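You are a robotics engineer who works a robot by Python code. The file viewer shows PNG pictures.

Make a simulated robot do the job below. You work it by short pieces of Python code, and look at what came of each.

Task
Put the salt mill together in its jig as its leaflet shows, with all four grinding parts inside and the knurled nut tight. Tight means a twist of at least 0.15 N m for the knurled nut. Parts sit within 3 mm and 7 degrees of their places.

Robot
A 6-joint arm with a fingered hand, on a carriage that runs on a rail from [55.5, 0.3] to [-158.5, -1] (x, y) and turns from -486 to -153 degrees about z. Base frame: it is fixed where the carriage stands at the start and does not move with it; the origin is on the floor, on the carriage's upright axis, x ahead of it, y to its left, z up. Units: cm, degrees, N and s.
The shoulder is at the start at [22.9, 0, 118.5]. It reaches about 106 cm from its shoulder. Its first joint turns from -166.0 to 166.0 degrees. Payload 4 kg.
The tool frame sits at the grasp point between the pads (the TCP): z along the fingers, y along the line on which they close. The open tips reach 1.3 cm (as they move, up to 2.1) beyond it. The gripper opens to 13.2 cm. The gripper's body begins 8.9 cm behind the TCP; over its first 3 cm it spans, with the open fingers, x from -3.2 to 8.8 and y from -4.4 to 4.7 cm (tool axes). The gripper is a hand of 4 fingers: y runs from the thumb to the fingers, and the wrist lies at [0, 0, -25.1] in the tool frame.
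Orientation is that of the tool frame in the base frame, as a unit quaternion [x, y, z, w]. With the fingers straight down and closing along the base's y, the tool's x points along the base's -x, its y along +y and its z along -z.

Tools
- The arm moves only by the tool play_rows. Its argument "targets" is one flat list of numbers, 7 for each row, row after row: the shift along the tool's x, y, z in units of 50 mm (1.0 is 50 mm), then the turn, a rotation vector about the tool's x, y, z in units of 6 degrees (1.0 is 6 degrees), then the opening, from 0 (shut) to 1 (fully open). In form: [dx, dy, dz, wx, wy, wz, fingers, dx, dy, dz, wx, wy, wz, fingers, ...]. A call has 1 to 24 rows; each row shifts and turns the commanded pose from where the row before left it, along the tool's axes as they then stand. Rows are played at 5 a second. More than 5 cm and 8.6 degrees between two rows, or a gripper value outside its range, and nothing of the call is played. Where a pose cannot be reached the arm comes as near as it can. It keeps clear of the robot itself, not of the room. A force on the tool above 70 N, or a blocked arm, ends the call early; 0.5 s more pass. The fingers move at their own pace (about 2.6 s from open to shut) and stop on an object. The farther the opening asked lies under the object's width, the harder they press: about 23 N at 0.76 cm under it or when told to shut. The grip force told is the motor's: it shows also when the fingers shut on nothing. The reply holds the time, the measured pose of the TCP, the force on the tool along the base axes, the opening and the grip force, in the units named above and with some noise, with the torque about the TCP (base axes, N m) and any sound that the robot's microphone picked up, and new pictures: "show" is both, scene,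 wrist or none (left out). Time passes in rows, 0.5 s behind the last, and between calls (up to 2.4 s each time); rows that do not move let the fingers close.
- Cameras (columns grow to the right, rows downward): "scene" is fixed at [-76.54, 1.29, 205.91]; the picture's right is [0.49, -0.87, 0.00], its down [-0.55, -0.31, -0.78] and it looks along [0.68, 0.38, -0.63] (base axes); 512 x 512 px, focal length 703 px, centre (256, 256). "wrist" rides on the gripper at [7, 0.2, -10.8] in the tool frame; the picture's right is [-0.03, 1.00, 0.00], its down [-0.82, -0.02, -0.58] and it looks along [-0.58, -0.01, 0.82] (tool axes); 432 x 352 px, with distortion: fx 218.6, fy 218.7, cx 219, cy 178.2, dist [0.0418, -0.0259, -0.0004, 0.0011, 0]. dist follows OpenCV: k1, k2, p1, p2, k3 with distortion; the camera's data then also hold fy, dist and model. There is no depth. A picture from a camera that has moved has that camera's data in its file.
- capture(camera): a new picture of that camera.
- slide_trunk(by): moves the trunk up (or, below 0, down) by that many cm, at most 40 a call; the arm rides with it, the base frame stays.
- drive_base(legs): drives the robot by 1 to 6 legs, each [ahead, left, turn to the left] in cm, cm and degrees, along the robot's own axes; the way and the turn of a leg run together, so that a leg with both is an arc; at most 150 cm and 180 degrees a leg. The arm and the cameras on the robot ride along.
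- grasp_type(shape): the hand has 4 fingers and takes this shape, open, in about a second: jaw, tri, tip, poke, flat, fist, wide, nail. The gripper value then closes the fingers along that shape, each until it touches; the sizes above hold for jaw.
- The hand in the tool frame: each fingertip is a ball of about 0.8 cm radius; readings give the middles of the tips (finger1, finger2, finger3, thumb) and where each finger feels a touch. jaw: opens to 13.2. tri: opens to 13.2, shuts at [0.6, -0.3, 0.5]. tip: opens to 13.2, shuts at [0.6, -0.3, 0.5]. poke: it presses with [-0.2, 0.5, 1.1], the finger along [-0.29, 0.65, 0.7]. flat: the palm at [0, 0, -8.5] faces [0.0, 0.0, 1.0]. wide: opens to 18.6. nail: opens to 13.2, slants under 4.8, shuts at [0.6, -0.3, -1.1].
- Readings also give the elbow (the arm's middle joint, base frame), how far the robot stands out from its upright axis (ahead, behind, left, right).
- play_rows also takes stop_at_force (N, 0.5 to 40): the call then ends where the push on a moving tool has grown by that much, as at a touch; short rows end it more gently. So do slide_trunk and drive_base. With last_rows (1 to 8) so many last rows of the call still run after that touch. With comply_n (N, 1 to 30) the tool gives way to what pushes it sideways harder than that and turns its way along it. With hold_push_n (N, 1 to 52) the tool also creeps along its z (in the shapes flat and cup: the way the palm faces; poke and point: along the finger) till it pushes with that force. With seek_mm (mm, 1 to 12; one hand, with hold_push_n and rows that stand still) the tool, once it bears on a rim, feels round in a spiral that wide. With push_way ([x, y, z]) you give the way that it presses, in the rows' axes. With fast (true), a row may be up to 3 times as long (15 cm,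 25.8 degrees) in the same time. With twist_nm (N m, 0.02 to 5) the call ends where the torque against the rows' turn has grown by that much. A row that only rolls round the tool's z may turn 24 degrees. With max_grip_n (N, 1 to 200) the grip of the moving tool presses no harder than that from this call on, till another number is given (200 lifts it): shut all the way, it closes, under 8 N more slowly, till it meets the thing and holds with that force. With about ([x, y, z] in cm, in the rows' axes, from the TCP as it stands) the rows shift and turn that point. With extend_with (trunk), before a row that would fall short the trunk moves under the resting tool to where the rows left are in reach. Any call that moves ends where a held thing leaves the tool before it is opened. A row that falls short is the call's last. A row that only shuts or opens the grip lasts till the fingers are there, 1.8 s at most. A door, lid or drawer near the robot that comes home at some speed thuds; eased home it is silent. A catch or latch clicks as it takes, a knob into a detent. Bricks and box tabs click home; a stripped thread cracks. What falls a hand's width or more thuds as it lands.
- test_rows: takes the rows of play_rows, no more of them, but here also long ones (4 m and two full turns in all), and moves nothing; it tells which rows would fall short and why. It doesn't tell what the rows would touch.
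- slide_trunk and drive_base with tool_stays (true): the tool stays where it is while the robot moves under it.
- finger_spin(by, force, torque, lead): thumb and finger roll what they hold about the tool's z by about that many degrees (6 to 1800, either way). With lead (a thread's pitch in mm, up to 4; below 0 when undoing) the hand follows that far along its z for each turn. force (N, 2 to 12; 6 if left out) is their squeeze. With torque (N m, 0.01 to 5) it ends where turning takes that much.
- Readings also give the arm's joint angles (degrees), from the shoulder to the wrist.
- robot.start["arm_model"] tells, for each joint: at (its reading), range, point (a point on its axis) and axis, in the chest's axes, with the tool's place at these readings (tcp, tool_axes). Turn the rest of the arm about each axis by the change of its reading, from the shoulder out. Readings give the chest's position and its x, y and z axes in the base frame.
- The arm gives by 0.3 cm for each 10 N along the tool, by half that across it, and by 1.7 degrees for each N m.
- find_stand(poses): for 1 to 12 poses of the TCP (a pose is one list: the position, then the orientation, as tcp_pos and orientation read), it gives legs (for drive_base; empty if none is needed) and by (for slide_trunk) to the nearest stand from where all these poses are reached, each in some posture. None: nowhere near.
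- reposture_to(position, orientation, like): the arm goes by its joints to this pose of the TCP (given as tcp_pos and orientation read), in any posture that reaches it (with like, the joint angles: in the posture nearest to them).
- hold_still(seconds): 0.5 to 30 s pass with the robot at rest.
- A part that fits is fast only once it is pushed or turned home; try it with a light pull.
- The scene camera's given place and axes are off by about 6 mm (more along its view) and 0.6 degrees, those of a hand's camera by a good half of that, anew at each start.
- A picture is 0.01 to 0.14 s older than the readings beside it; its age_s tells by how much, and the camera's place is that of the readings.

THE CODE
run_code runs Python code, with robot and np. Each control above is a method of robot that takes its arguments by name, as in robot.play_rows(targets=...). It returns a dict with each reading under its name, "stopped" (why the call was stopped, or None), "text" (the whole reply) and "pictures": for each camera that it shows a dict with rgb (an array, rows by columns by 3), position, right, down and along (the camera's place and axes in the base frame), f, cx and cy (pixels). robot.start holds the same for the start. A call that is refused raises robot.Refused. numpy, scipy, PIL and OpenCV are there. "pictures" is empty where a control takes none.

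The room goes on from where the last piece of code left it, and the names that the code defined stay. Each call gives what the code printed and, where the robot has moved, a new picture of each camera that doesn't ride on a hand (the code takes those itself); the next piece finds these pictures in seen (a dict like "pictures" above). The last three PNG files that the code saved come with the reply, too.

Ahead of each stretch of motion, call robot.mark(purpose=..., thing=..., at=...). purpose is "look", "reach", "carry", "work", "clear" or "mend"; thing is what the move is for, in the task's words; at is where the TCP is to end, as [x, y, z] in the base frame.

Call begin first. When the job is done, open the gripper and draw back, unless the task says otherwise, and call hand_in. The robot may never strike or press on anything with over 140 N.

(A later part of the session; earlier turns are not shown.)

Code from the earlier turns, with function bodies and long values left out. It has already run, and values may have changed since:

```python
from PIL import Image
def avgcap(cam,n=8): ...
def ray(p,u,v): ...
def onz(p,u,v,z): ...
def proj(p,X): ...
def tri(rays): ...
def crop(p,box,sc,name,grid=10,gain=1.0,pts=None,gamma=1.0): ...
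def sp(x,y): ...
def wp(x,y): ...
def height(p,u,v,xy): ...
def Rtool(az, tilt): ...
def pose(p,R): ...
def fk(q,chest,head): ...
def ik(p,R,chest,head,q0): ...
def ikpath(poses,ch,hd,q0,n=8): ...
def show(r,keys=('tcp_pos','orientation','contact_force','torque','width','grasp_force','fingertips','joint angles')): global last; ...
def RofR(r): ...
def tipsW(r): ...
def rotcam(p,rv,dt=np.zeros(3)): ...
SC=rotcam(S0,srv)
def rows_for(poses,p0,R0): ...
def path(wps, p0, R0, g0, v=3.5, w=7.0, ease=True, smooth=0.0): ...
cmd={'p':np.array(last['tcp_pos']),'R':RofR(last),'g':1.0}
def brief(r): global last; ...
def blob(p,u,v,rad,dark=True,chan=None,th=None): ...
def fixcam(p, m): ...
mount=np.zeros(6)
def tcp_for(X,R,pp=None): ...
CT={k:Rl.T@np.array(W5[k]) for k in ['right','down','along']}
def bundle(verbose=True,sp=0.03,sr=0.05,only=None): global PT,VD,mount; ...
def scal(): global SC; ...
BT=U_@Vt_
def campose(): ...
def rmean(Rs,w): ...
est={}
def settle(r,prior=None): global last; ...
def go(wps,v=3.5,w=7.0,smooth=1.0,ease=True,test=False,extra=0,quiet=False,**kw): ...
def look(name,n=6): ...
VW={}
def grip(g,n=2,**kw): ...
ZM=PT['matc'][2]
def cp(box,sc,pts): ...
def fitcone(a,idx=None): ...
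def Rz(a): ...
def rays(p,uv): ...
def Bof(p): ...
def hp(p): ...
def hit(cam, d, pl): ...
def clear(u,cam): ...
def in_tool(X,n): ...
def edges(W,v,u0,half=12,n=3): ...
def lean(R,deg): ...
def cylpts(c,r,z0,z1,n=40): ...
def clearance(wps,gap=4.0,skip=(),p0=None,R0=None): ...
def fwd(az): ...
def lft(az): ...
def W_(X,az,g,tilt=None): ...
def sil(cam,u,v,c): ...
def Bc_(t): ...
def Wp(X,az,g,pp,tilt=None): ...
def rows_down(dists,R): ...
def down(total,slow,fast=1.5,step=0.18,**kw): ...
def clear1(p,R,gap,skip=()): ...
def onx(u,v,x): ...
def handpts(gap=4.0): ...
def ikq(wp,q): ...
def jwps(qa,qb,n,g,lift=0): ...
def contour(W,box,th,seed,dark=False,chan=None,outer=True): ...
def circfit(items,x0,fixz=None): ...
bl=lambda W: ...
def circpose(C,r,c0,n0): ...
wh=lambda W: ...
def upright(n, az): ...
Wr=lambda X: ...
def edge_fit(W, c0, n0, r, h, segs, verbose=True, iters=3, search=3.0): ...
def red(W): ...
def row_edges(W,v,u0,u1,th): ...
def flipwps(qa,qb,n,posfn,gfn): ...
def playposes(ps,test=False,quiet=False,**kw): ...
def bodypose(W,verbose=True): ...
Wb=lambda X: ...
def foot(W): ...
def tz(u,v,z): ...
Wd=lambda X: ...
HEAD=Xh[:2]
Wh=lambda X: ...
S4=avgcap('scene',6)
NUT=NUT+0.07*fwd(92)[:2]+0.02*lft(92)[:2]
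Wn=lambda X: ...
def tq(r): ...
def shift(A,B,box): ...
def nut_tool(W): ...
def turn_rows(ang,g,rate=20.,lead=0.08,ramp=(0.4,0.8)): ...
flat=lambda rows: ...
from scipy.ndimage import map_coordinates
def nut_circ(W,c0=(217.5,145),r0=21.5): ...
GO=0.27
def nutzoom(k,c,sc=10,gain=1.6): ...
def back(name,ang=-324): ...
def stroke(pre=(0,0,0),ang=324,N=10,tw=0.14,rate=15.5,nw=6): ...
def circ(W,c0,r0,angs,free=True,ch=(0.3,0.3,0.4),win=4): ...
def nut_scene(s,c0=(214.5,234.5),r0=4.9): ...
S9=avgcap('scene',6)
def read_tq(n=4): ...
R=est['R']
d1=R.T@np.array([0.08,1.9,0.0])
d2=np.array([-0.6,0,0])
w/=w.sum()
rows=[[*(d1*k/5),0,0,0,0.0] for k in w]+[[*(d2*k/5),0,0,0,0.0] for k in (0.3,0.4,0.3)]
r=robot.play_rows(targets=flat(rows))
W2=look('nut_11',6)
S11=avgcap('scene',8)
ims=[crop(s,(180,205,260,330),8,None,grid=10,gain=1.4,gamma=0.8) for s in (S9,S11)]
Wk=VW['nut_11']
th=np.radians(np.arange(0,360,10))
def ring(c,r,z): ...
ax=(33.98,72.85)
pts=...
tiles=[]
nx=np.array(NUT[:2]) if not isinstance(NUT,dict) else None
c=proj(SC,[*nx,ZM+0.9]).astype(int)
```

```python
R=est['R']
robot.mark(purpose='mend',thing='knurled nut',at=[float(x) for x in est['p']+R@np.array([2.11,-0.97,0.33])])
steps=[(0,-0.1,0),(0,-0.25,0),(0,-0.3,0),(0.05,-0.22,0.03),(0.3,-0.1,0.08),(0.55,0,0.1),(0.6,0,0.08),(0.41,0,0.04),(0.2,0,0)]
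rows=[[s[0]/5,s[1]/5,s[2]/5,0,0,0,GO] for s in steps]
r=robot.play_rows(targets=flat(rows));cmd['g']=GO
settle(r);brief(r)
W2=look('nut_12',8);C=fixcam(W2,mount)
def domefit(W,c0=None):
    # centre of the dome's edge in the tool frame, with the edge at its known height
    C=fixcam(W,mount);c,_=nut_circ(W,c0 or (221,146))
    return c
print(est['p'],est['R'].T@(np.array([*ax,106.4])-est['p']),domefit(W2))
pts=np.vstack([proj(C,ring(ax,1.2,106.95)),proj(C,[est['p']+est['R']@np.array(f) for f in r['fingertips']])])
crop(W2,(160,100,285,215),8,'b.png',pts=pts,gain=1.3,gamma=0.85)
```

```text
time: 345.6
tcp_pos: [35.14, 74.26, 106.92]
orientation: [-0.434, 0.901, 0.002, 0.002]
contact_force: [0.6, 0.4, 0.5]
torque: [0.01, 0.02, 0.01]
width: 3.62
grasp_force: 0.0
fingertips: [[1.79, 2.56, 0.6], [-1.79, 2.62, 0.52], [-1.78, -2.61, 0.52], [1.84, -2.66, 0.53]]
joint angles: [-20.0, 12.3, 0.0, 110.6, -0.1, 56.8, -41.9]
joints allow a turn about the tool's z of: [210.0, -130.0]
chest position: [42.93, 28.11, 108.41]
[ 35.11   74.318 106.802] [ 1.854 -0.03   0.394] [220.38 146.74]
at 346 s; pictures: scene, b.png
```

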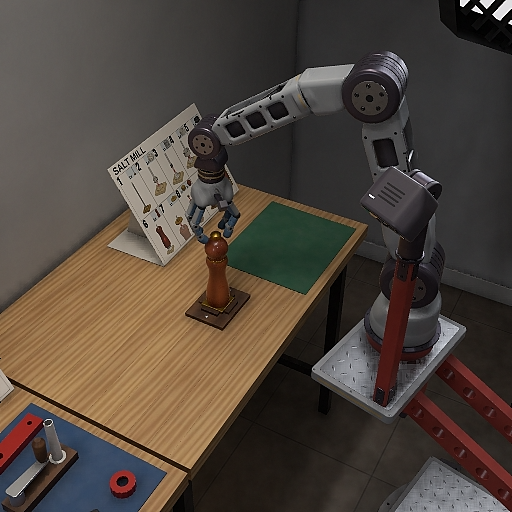

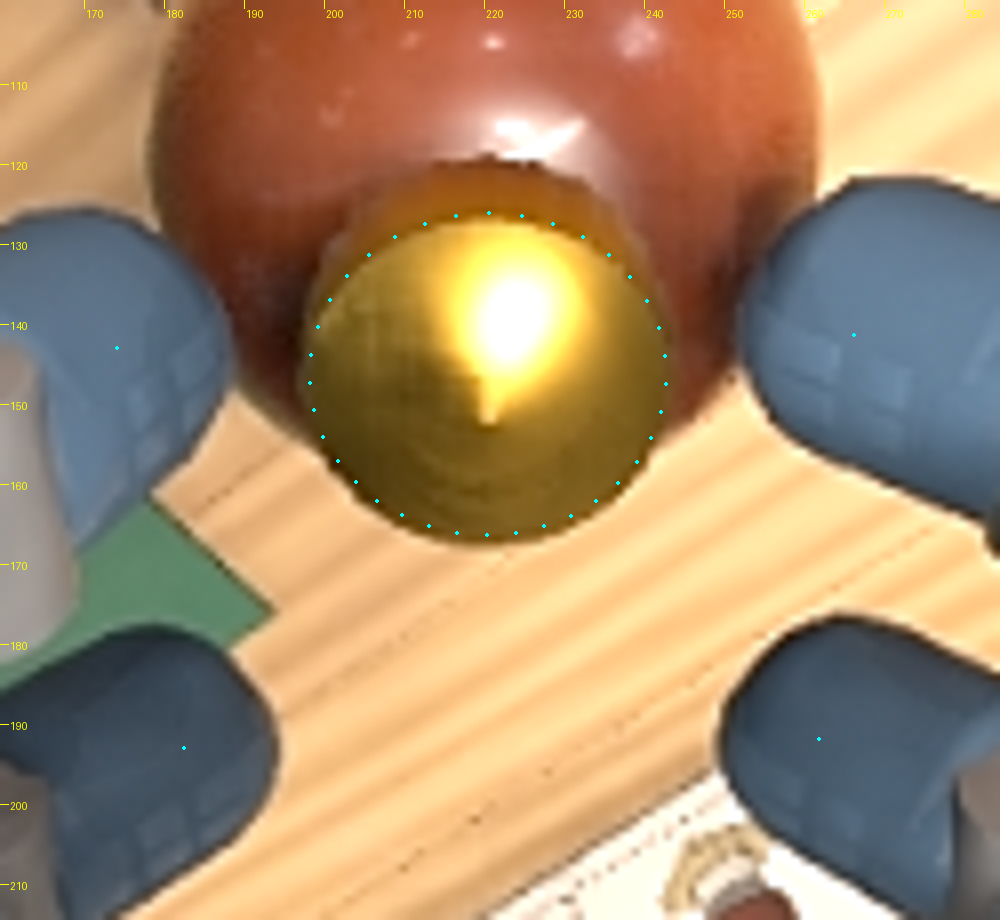

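```python
robot.mark(purpose='work',thing='knurled nut',at=[35.4,74.0,106.8])
r=robot.play_rows(targets=flat([[0,0,0,0,0,0,0.0]]*8),max_grip_n=200);cmd['g']=0.0
settle(r,(est['p'],est['R']));brief(r)
W2=look('nut_13',8);print('gripped',nut_circ(W2,(220.5,146.5)))
NA=np.array([1.81,-0.02,0.0])
if r['touch'][0] is not None and r['touch'][3] is not None and abs(nut_circ(W2,(220.5,146.5))[0][1]-146.7)<1.5:
    rows=[[0,0,0.012/5,0,0,a/6.,0.0] for a in (2,2,2,2,2)]
    r=robot.play_rows(targets=flat(rows),about=[float(x) for x in NA],twist_nm=0.22)
    brief(r);print(tq(r),r['stopped'])
    r=read_tq(2);settle(r)
    W2=look('nut_14',8);print('turned',nut_circ(W2,(220.5,146.5)),r['touch'],r['fingertips'])
    ims=[np.array(crop(VW[k],(185,110,257,180),9,None,gain=1.3,gamma=0.85)) for k in ('nut_13','nut_14')]
    Image.fromarray(np.hstack(ims)).save('b.png')
    ims=[np.array(crop(VW[k],(160,0,280,120),5,None,gain=1.0)) for k in ('nut_13','nut_14')]
    Image.fromarray(np.hstack(ims)).save('a.png')
```

```text
time: 348.1
tcp_pos: [35.08, 74.27, 106.88]
orientation: [-0.435, 0.9, 0.003, 0.001]
contact_force: [0.2, 0.1, -0.2]
mean force: [0.07, 0.38, 0.18]
torque: [0.09, 0.07, 0.02]
width: 1.42
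grasp_force: 22.7
fingertips: [[1.81, 1.59, 0.53], [-1.81, 0.6, 0.41], [-1.81, -0.23, 0.41], [1.93, -1.79, 0.37]]
touch: [[1.88, 1.22, 0.64], -, -, [1.89, -1.24, 0.39]]
joint angles: [-20.0, 12.2, 0.0, 110.7, 0.0, 56.7, -42.0]
joints allow a turn about the tool's z of: [210.0, -130.0]
chest position: [42.93, 28.12, 108.41]
gripped (array([219.41, 147.46]), 0.39)
time: 349.7
tcp_pos: [35.36, 74.17, 106.81]
orientation: [-0.361, 0.933, 0.003, 0.001]
contact_force: [1.4, -0.4, -0.1]
torque: [0.04, 0.03, 0.17]
width: 1.42
grasp_force: 23.1
fingertips: [[1.81, 1.59, 0.53], [-1.81, 0.6, 0.41], [-1.81, -0.23, 0.41], [1.81, -1.81, 0.37]]
touch: [[1.71, 1.17, 0.58], -, -, [1.89, -1.26, 0.42]]
joint angles: [-19.8, 11.9, 0.0, 111.1, -0.1, 56.6, -32.9]
joints allow a turn about the tool's z of: [200.0, -140.0]
chest position: [42.93, 28.12, 108.41]
(array([-0.77, -1.24,  0.1 ]), np.float64(0.147)) None
torque z (tcp, nut axis) [[0.15  0.14 ]
 [0.149 0.121]] [0.145 0.135] [0.7, -0.37, 0.12]
turned (array([219.51, 147.91]), 0.46) [[1.82, 1.15, 0.6], None, None, [1.95, -1.32, 0.42]] [[1.81, 1.59, 0.53], [-1.81, 0.6, 0.41], [-1.81, -0.23, 0.41], [1.81, -1.81, 0.37]]
at 351 s; pictures: scene, b.png, a.png
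```

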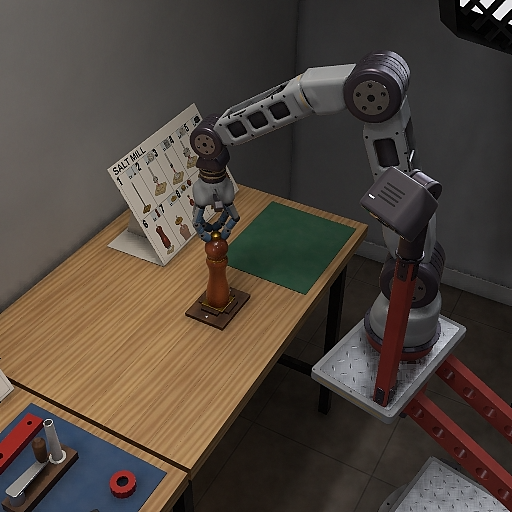

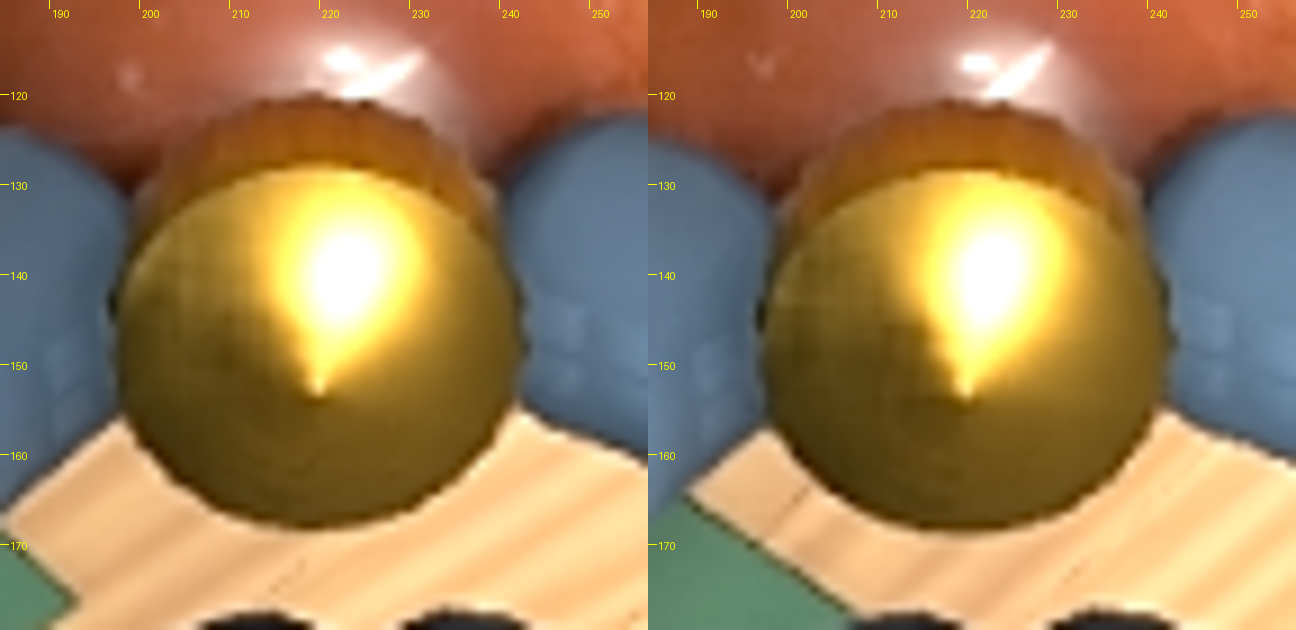

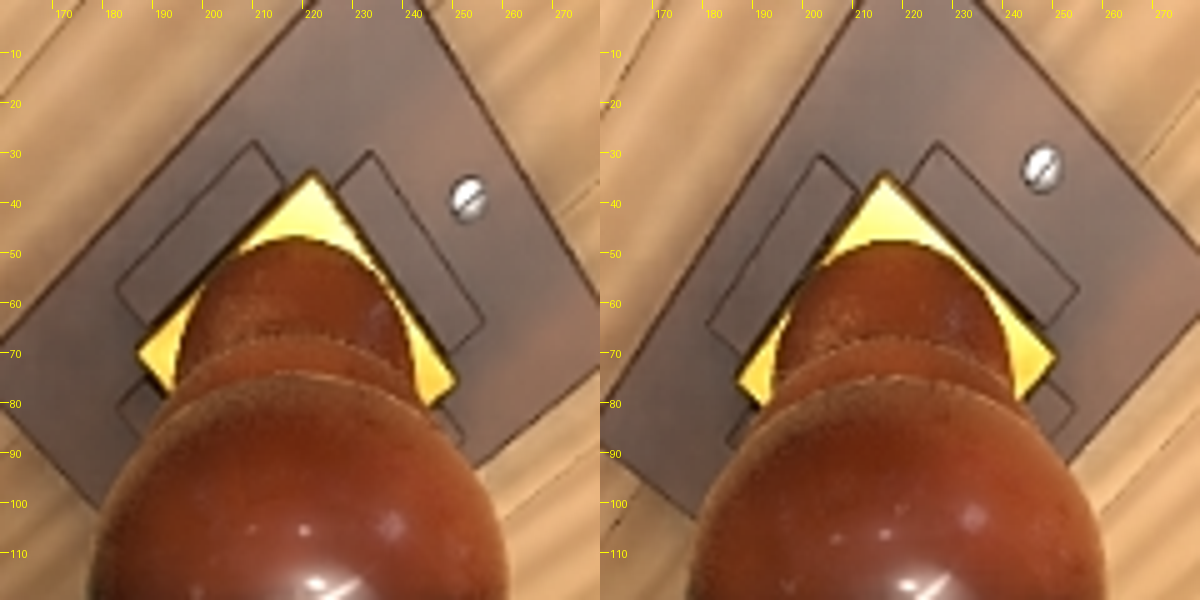

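```python
def unwrap(k,zb=105.8):
    W=VW[k];C=fixcam(W,mount);c,_=nut_circ(W,(220.5,146.5))
    # nut's axis in the tool frame, from the dome's edge
    R=W['R'];p=W['tcp']
    a=np.radians(np.arange(-80,80.1,0.5));rr=np.arange(0.95,1.55,0.01)
    A0=onz(C,c[0],c[1]-1.2,106.95)
    X=A0[None,None]+ (rr[:,None,None]*(np.cos(a)[None,:,None]*R[:,0]+np.sin(a)[None,:,None]*R[:,1]));X[...,2]=zb
    uv=proj(C,X.reshape(-1,3)).reshape(len(rr),len(a),2)
    return np.stack([map_coordinates(W['rgb'][...,i].astype(float),[uv[...,1],uv[...,0]],order=3) for i in range(3)],-1)
U={k:unwrap(k) for k in ('nut_12','nut_13','nut_14')}
Image.fromarray(np.clip(np.vstack([U[k][::-1] for k in U])*1.4,0,255).astype(np.uint8)).resize((321*4,180*5),Image.BICUBIC).save('a.png')
from scipy.ndimage import gaussian_filter1d
def prof(u):
    f=u[...,2]-0.3*u[...,1];g=gaussian_filter1d(f,1.0,axis=1)
    p=g[15:45].sum(0);return p-gaussian_filter1d(p,16)
P={k:prof(U[k]) for k in U}
a=np.arange(-80,80.1,0.5)
for k in P:
    out=[]
    for n in (20,24,28,30,32,36):
        z=(P[k]*np.exp(1j*np.radians(a)*n))[20:-20].mean();out.append((n,round(abs(z),1),round(np.degrees(np.angle(z))/n,1)))
    print(k,out)
```

```text
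nut_12 [(20, np.float64(36.0), np.float64(6.2)), (24, np.float64(30.0), np.float64(-6.6)), (28, np.float64(20.0), np.float64(-2.8)), (30, np.float64(10.4), np.float64(-1.3)), (32, np.float64(8.0), np.float64(0.3)), (36, np.float64(0.7), np.float64(0.7))]
nut_13 [(20, np.float64(24.9), np.float64(5.8)), (24, np.float64(26.9), np.float64(-5.8)), (28, np.float64(22.3), np.float64(-3.0)), (30, np.float64(23.9), np.float64(-0.8)), (32, np.float64(10.2), np.float64(0.3)), (36, np.float64(6.6), np.float64(-0.0))]
nut_14 [(20, np.float64(41.3), np.float64(1.3)), (24, np.float64(35.7), np.float64(3.6)), (28, np.float64(35.0), np.float64(5.3)), (30, np.float64(15.8), np.float64(-5.9)), (32, np.float64(19.9), np.float64(-4.9)), (36, np.float64(11.8), np.float64(-2.2))]
at 351 s; pictures: a.png
```

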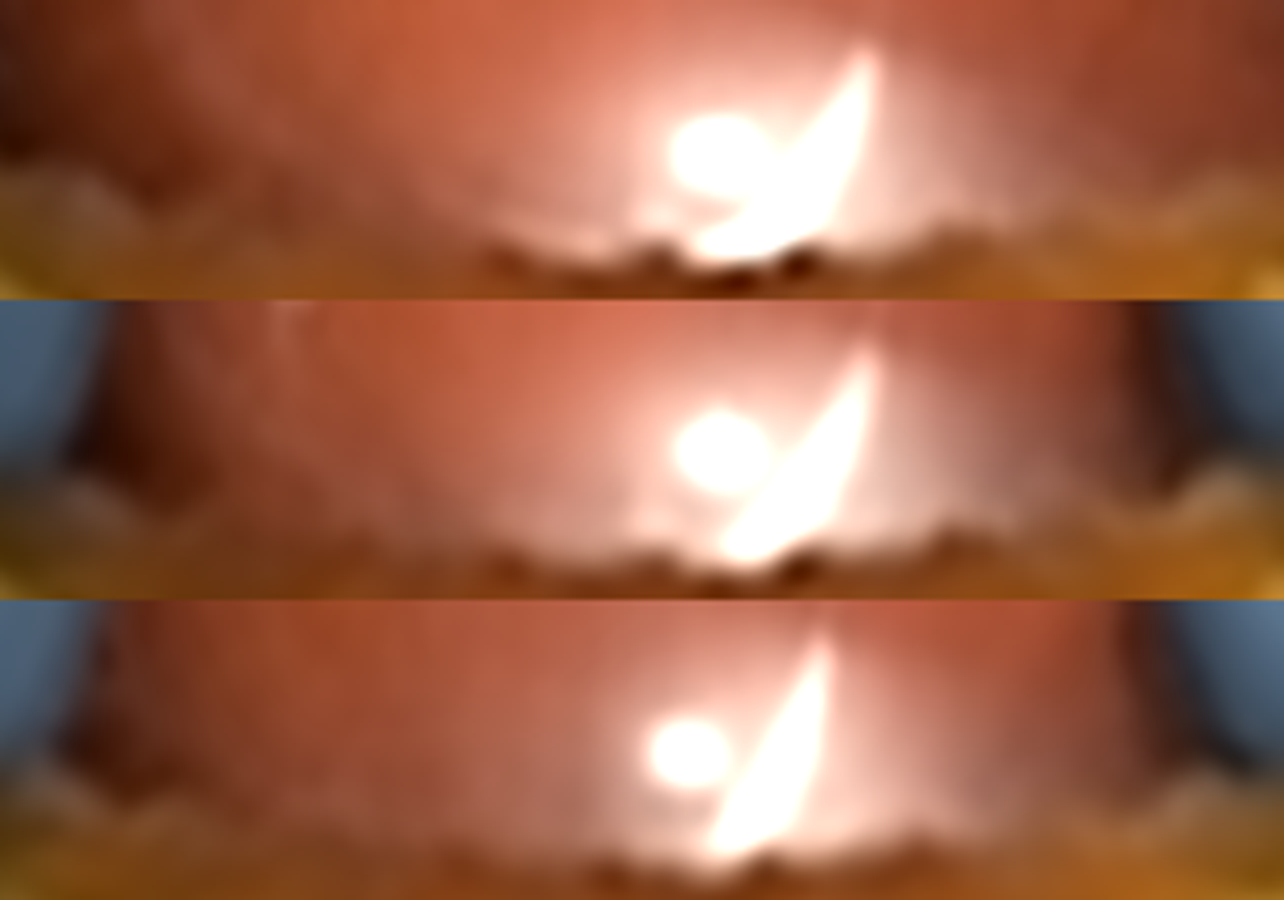

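```python
rows=[[0,0,0.005/5,0,0,a/6.,0.0] for a in (2.4,2.4,2.4)]
r=robot.play_rows(targets=flat(rows),about=[float(x) for x in NA])
brief(r);print(tq(r),r['stopped'])
r=read_tq(2);settle(r)
W2=look('nut_15',8);print('turned',nut_circ(W2,(220.5,146.5)),r['touch'],r['fingertips'])
ims=[np.array(crop(VW[k],(185,110,257,180),9,None,gain=1.3,gamma=0.85)) for k in ('nut_14','nut_15')]
Image.fromarray(np.hstack(ims)).save('b.png')
U['nut_15']=unwrap('nut_15')
Image.fromarray(np.clip(np.vstack([U[k][::-1][25:] for k in ('nut_13','nut_14','nut_15')])*1.4,0,255).astype(np.uint8)).resize((321*4,105*5),Image.BICUBIC).save('a.png')
```

```text
time: 351.8
tcp_pos: [35.41, 73.81, 106.76]
orientation: [-0.299, 0.954, 0.003, -0.001]
contact_force: [-0.8, -0.5, 0.0]
torque: [0.01, 0.07, 0.22]
width: 1.42
grasp_force: 22.8
fingertips: [[1.81, 1.59, 0.53], [-1.81, 0.6, 0.41], [-1.81, -0.23, 0.41], [1.69, -1.81, 0.43]]
touch: [[1.81, 1.24, 0.52], -, -, [1.81, -1.3, 0.39]]
joint angles: [-19.6, 11.7, 0.0, 111.5, 0.3, 56.5, -25.8]
joints allow a turn about the tool's z of: [190.0, -140.0]
chest position: [42.93, 28.12, 108.41]
(array([0.94, 0.05, 0.  ]), np.float64(0.221)) None
torque z (tcp, nut axis) [[0.2   0.18 ]
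 [0.203 0.161]] [0.19  0.182] [0.89, 0.53, 0.15]
turned (array([219.68, 148.08]), 0.41) [[1.86, 1.24, 0.6], None, None, [1.88, -1.31, 0.4]] [[1.81, 1.59, 0.53], [-1.81, 0.6, 0.41], [-1.81, -0.23, 0.41], [1.94, -1.75, 0.4]]
at 353 s; pictures: scene, b.png, a.png
```

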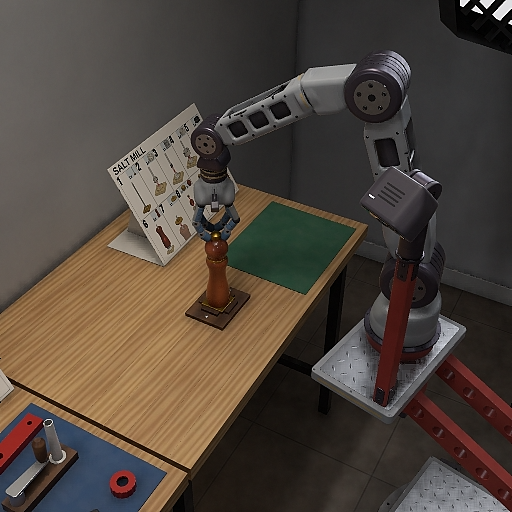

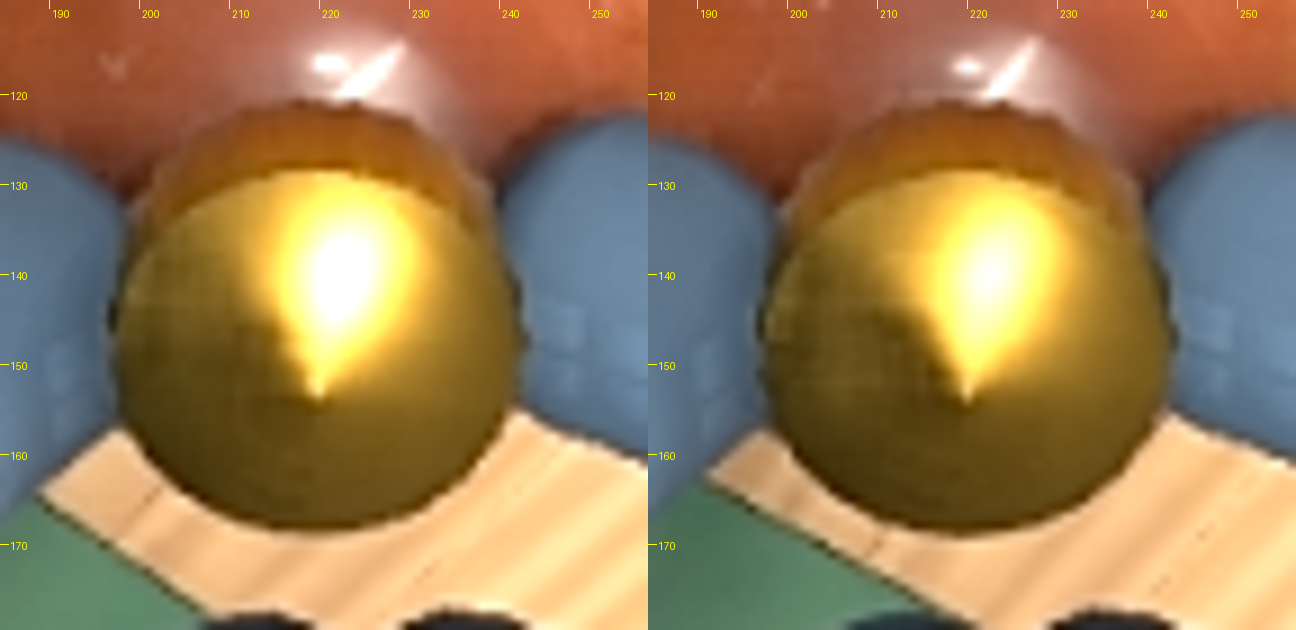

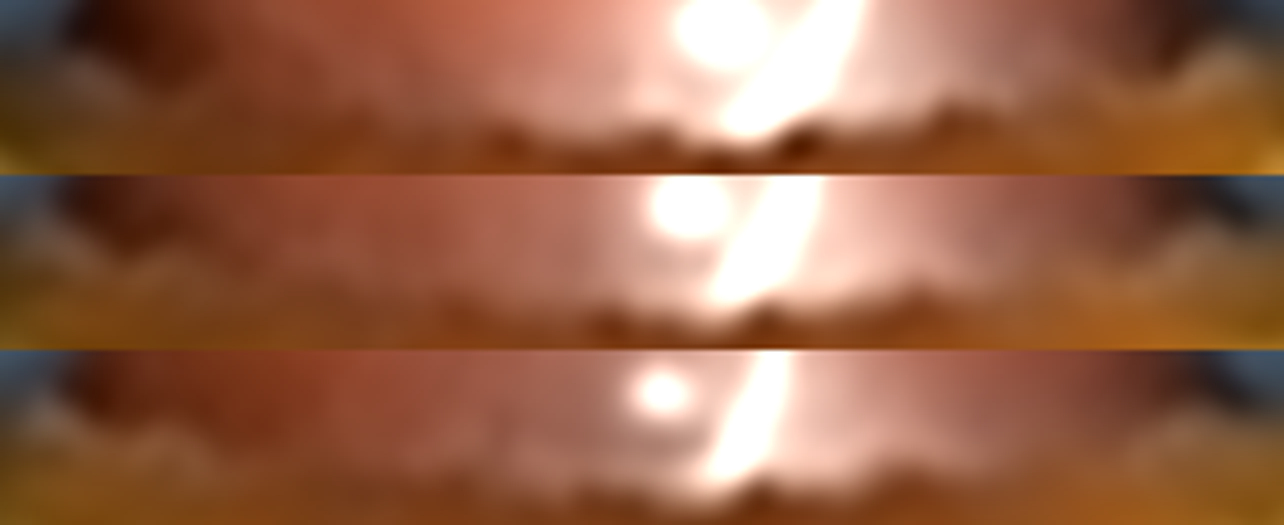

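```python
p0=est['p'].copy();R=est['R'].copy()
pe=p0+np.array([2.0,-5.0,15.0])
robot.mark(purpose='clear',thing='knurled nut',at=[float(x) for x in pe])
r=grip(0.3,2)
if all(t is None for t in (r.get('touch') or [None])):
    r=go([(p0+np.array([0,0,4.0]),R,0.45),(pe,R,0.8)],v=2.5)
W2=look('final',8);SF=avgcap('scene',8)
print('lean',shift(S11,SF,(203,268,230,285)),shift(S11,SF,(198,295,238,315)))
crop(SF,(180,205,260,330),8,'a.png',gain=1.4,gamma=0.8)
Image.fromarray(np.clip(W2['rgb'],0,255).astype(np.uint8)).resize((1296,1056),Image.BICUBIC).save('b.png')
```

```text
time: 354.5
tcp_pos: [35.41, 73.83, 106.76]
orientation: [-0.296, 0.955, 0.003, -0.001]
contact_force: [0.0, -0.1, -1.2]
mean force: [0.1, 0.09, 0.21]
torque: [-0.01, -0.02, 0.04]
width: 4.07
grasp_force: 0.1
fingertips: [[1.87, 2.79, 0.59], [-1.68, 2.72, 0.52], [-1.8, -2.67, 0.56], [1.79, -2.8, 0.41]]
joint angles: [-19.6, 11.7, 0.0, 111.5, 0.1, 56.5, -25.4]
joints allow a turn about the tool's z of: [190.0, -140.0]
chest position: [42.93, 28.12, 108.41]
time: 356.7
tcp_pos: [37.47, 68.81, 121.7]
orientation: [-0.296, 0.955, 0.004, 0.0]
contact_force: [0.0, -0.1, -0.1]
torque: [-0.01, 0.0, 0.02]
width: 8.6
grasp_force: 0.0
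fingertips: [[1.79, 5.31, 0.5], [-1.72, 5.36, 0.47], [-1.83, -5.22, 0.54], [1.85, -5.24, 0.46]]
joint angles: [-17.9, -1.0, 0.0, 103.2, 0.1, 77.5, -27.0]
joints allow a turn about the tool's z of: [200.0, -140.0]
chest position: [42.93, 28.12, 108.41]
rows 9 | stopped None | est-target [ 0.004 -0.01   0.001] rot [ 0.034 -0.041 -0.144] | pinch at [ 36.004  67.813 121.177]
lean (array([-0.051, -0.053], dtype=float32), 0.982975264752851) (array([ 0.101, -0.084], dtype=float32), 0.9588317560727768)
at 357 s; pictures: scene, a.png, b.png
```

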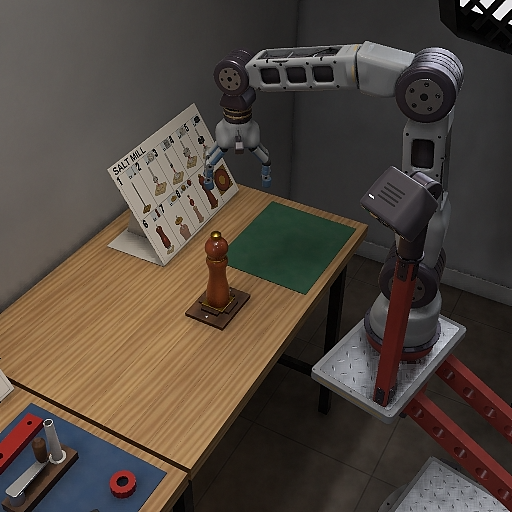

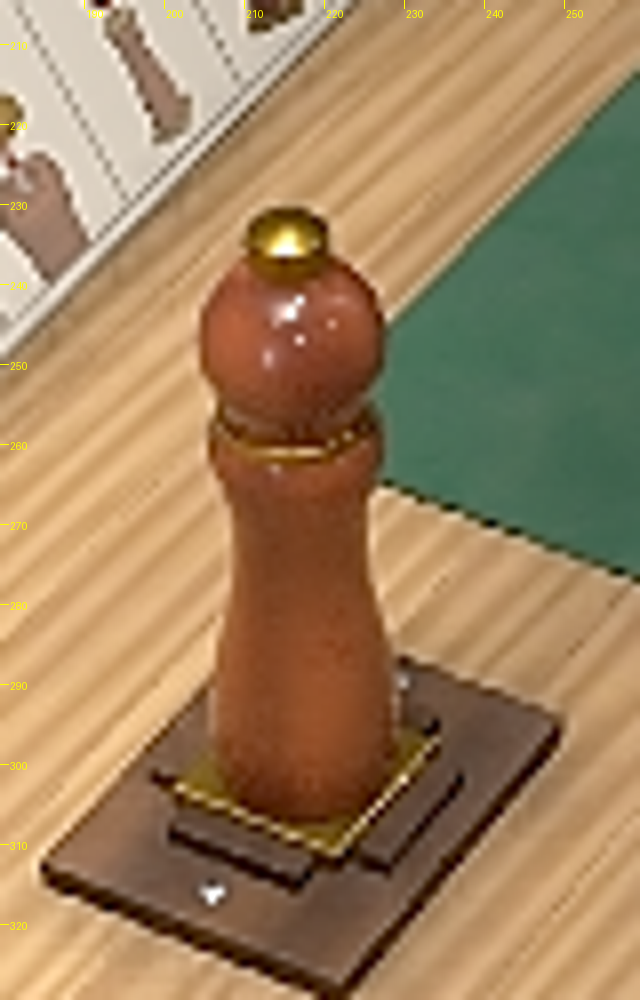

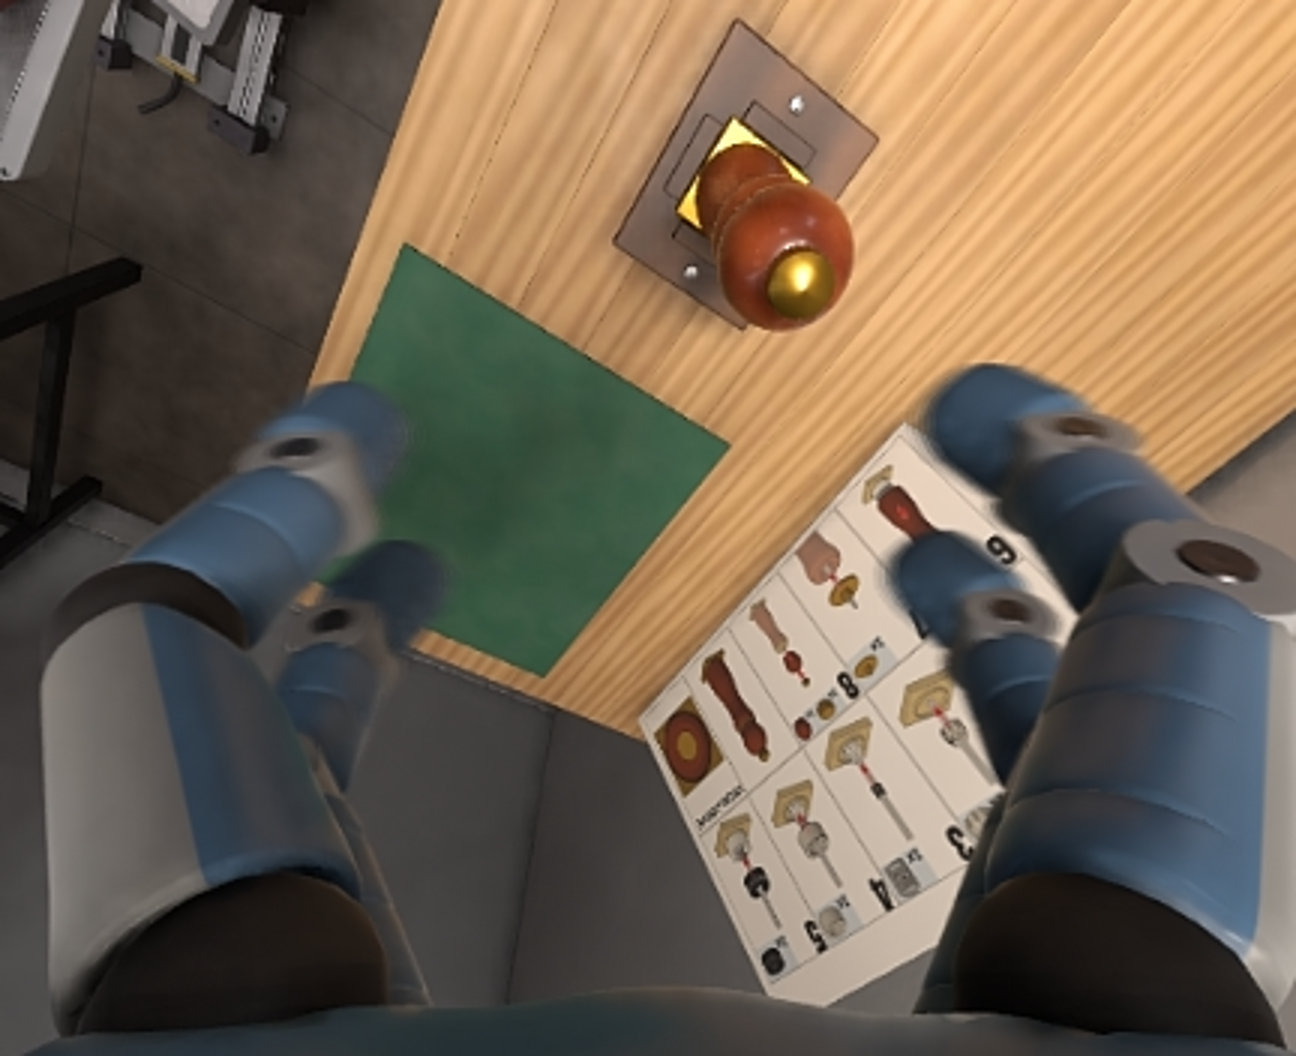

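Request:
hand_in()

```text
Handed in.
```

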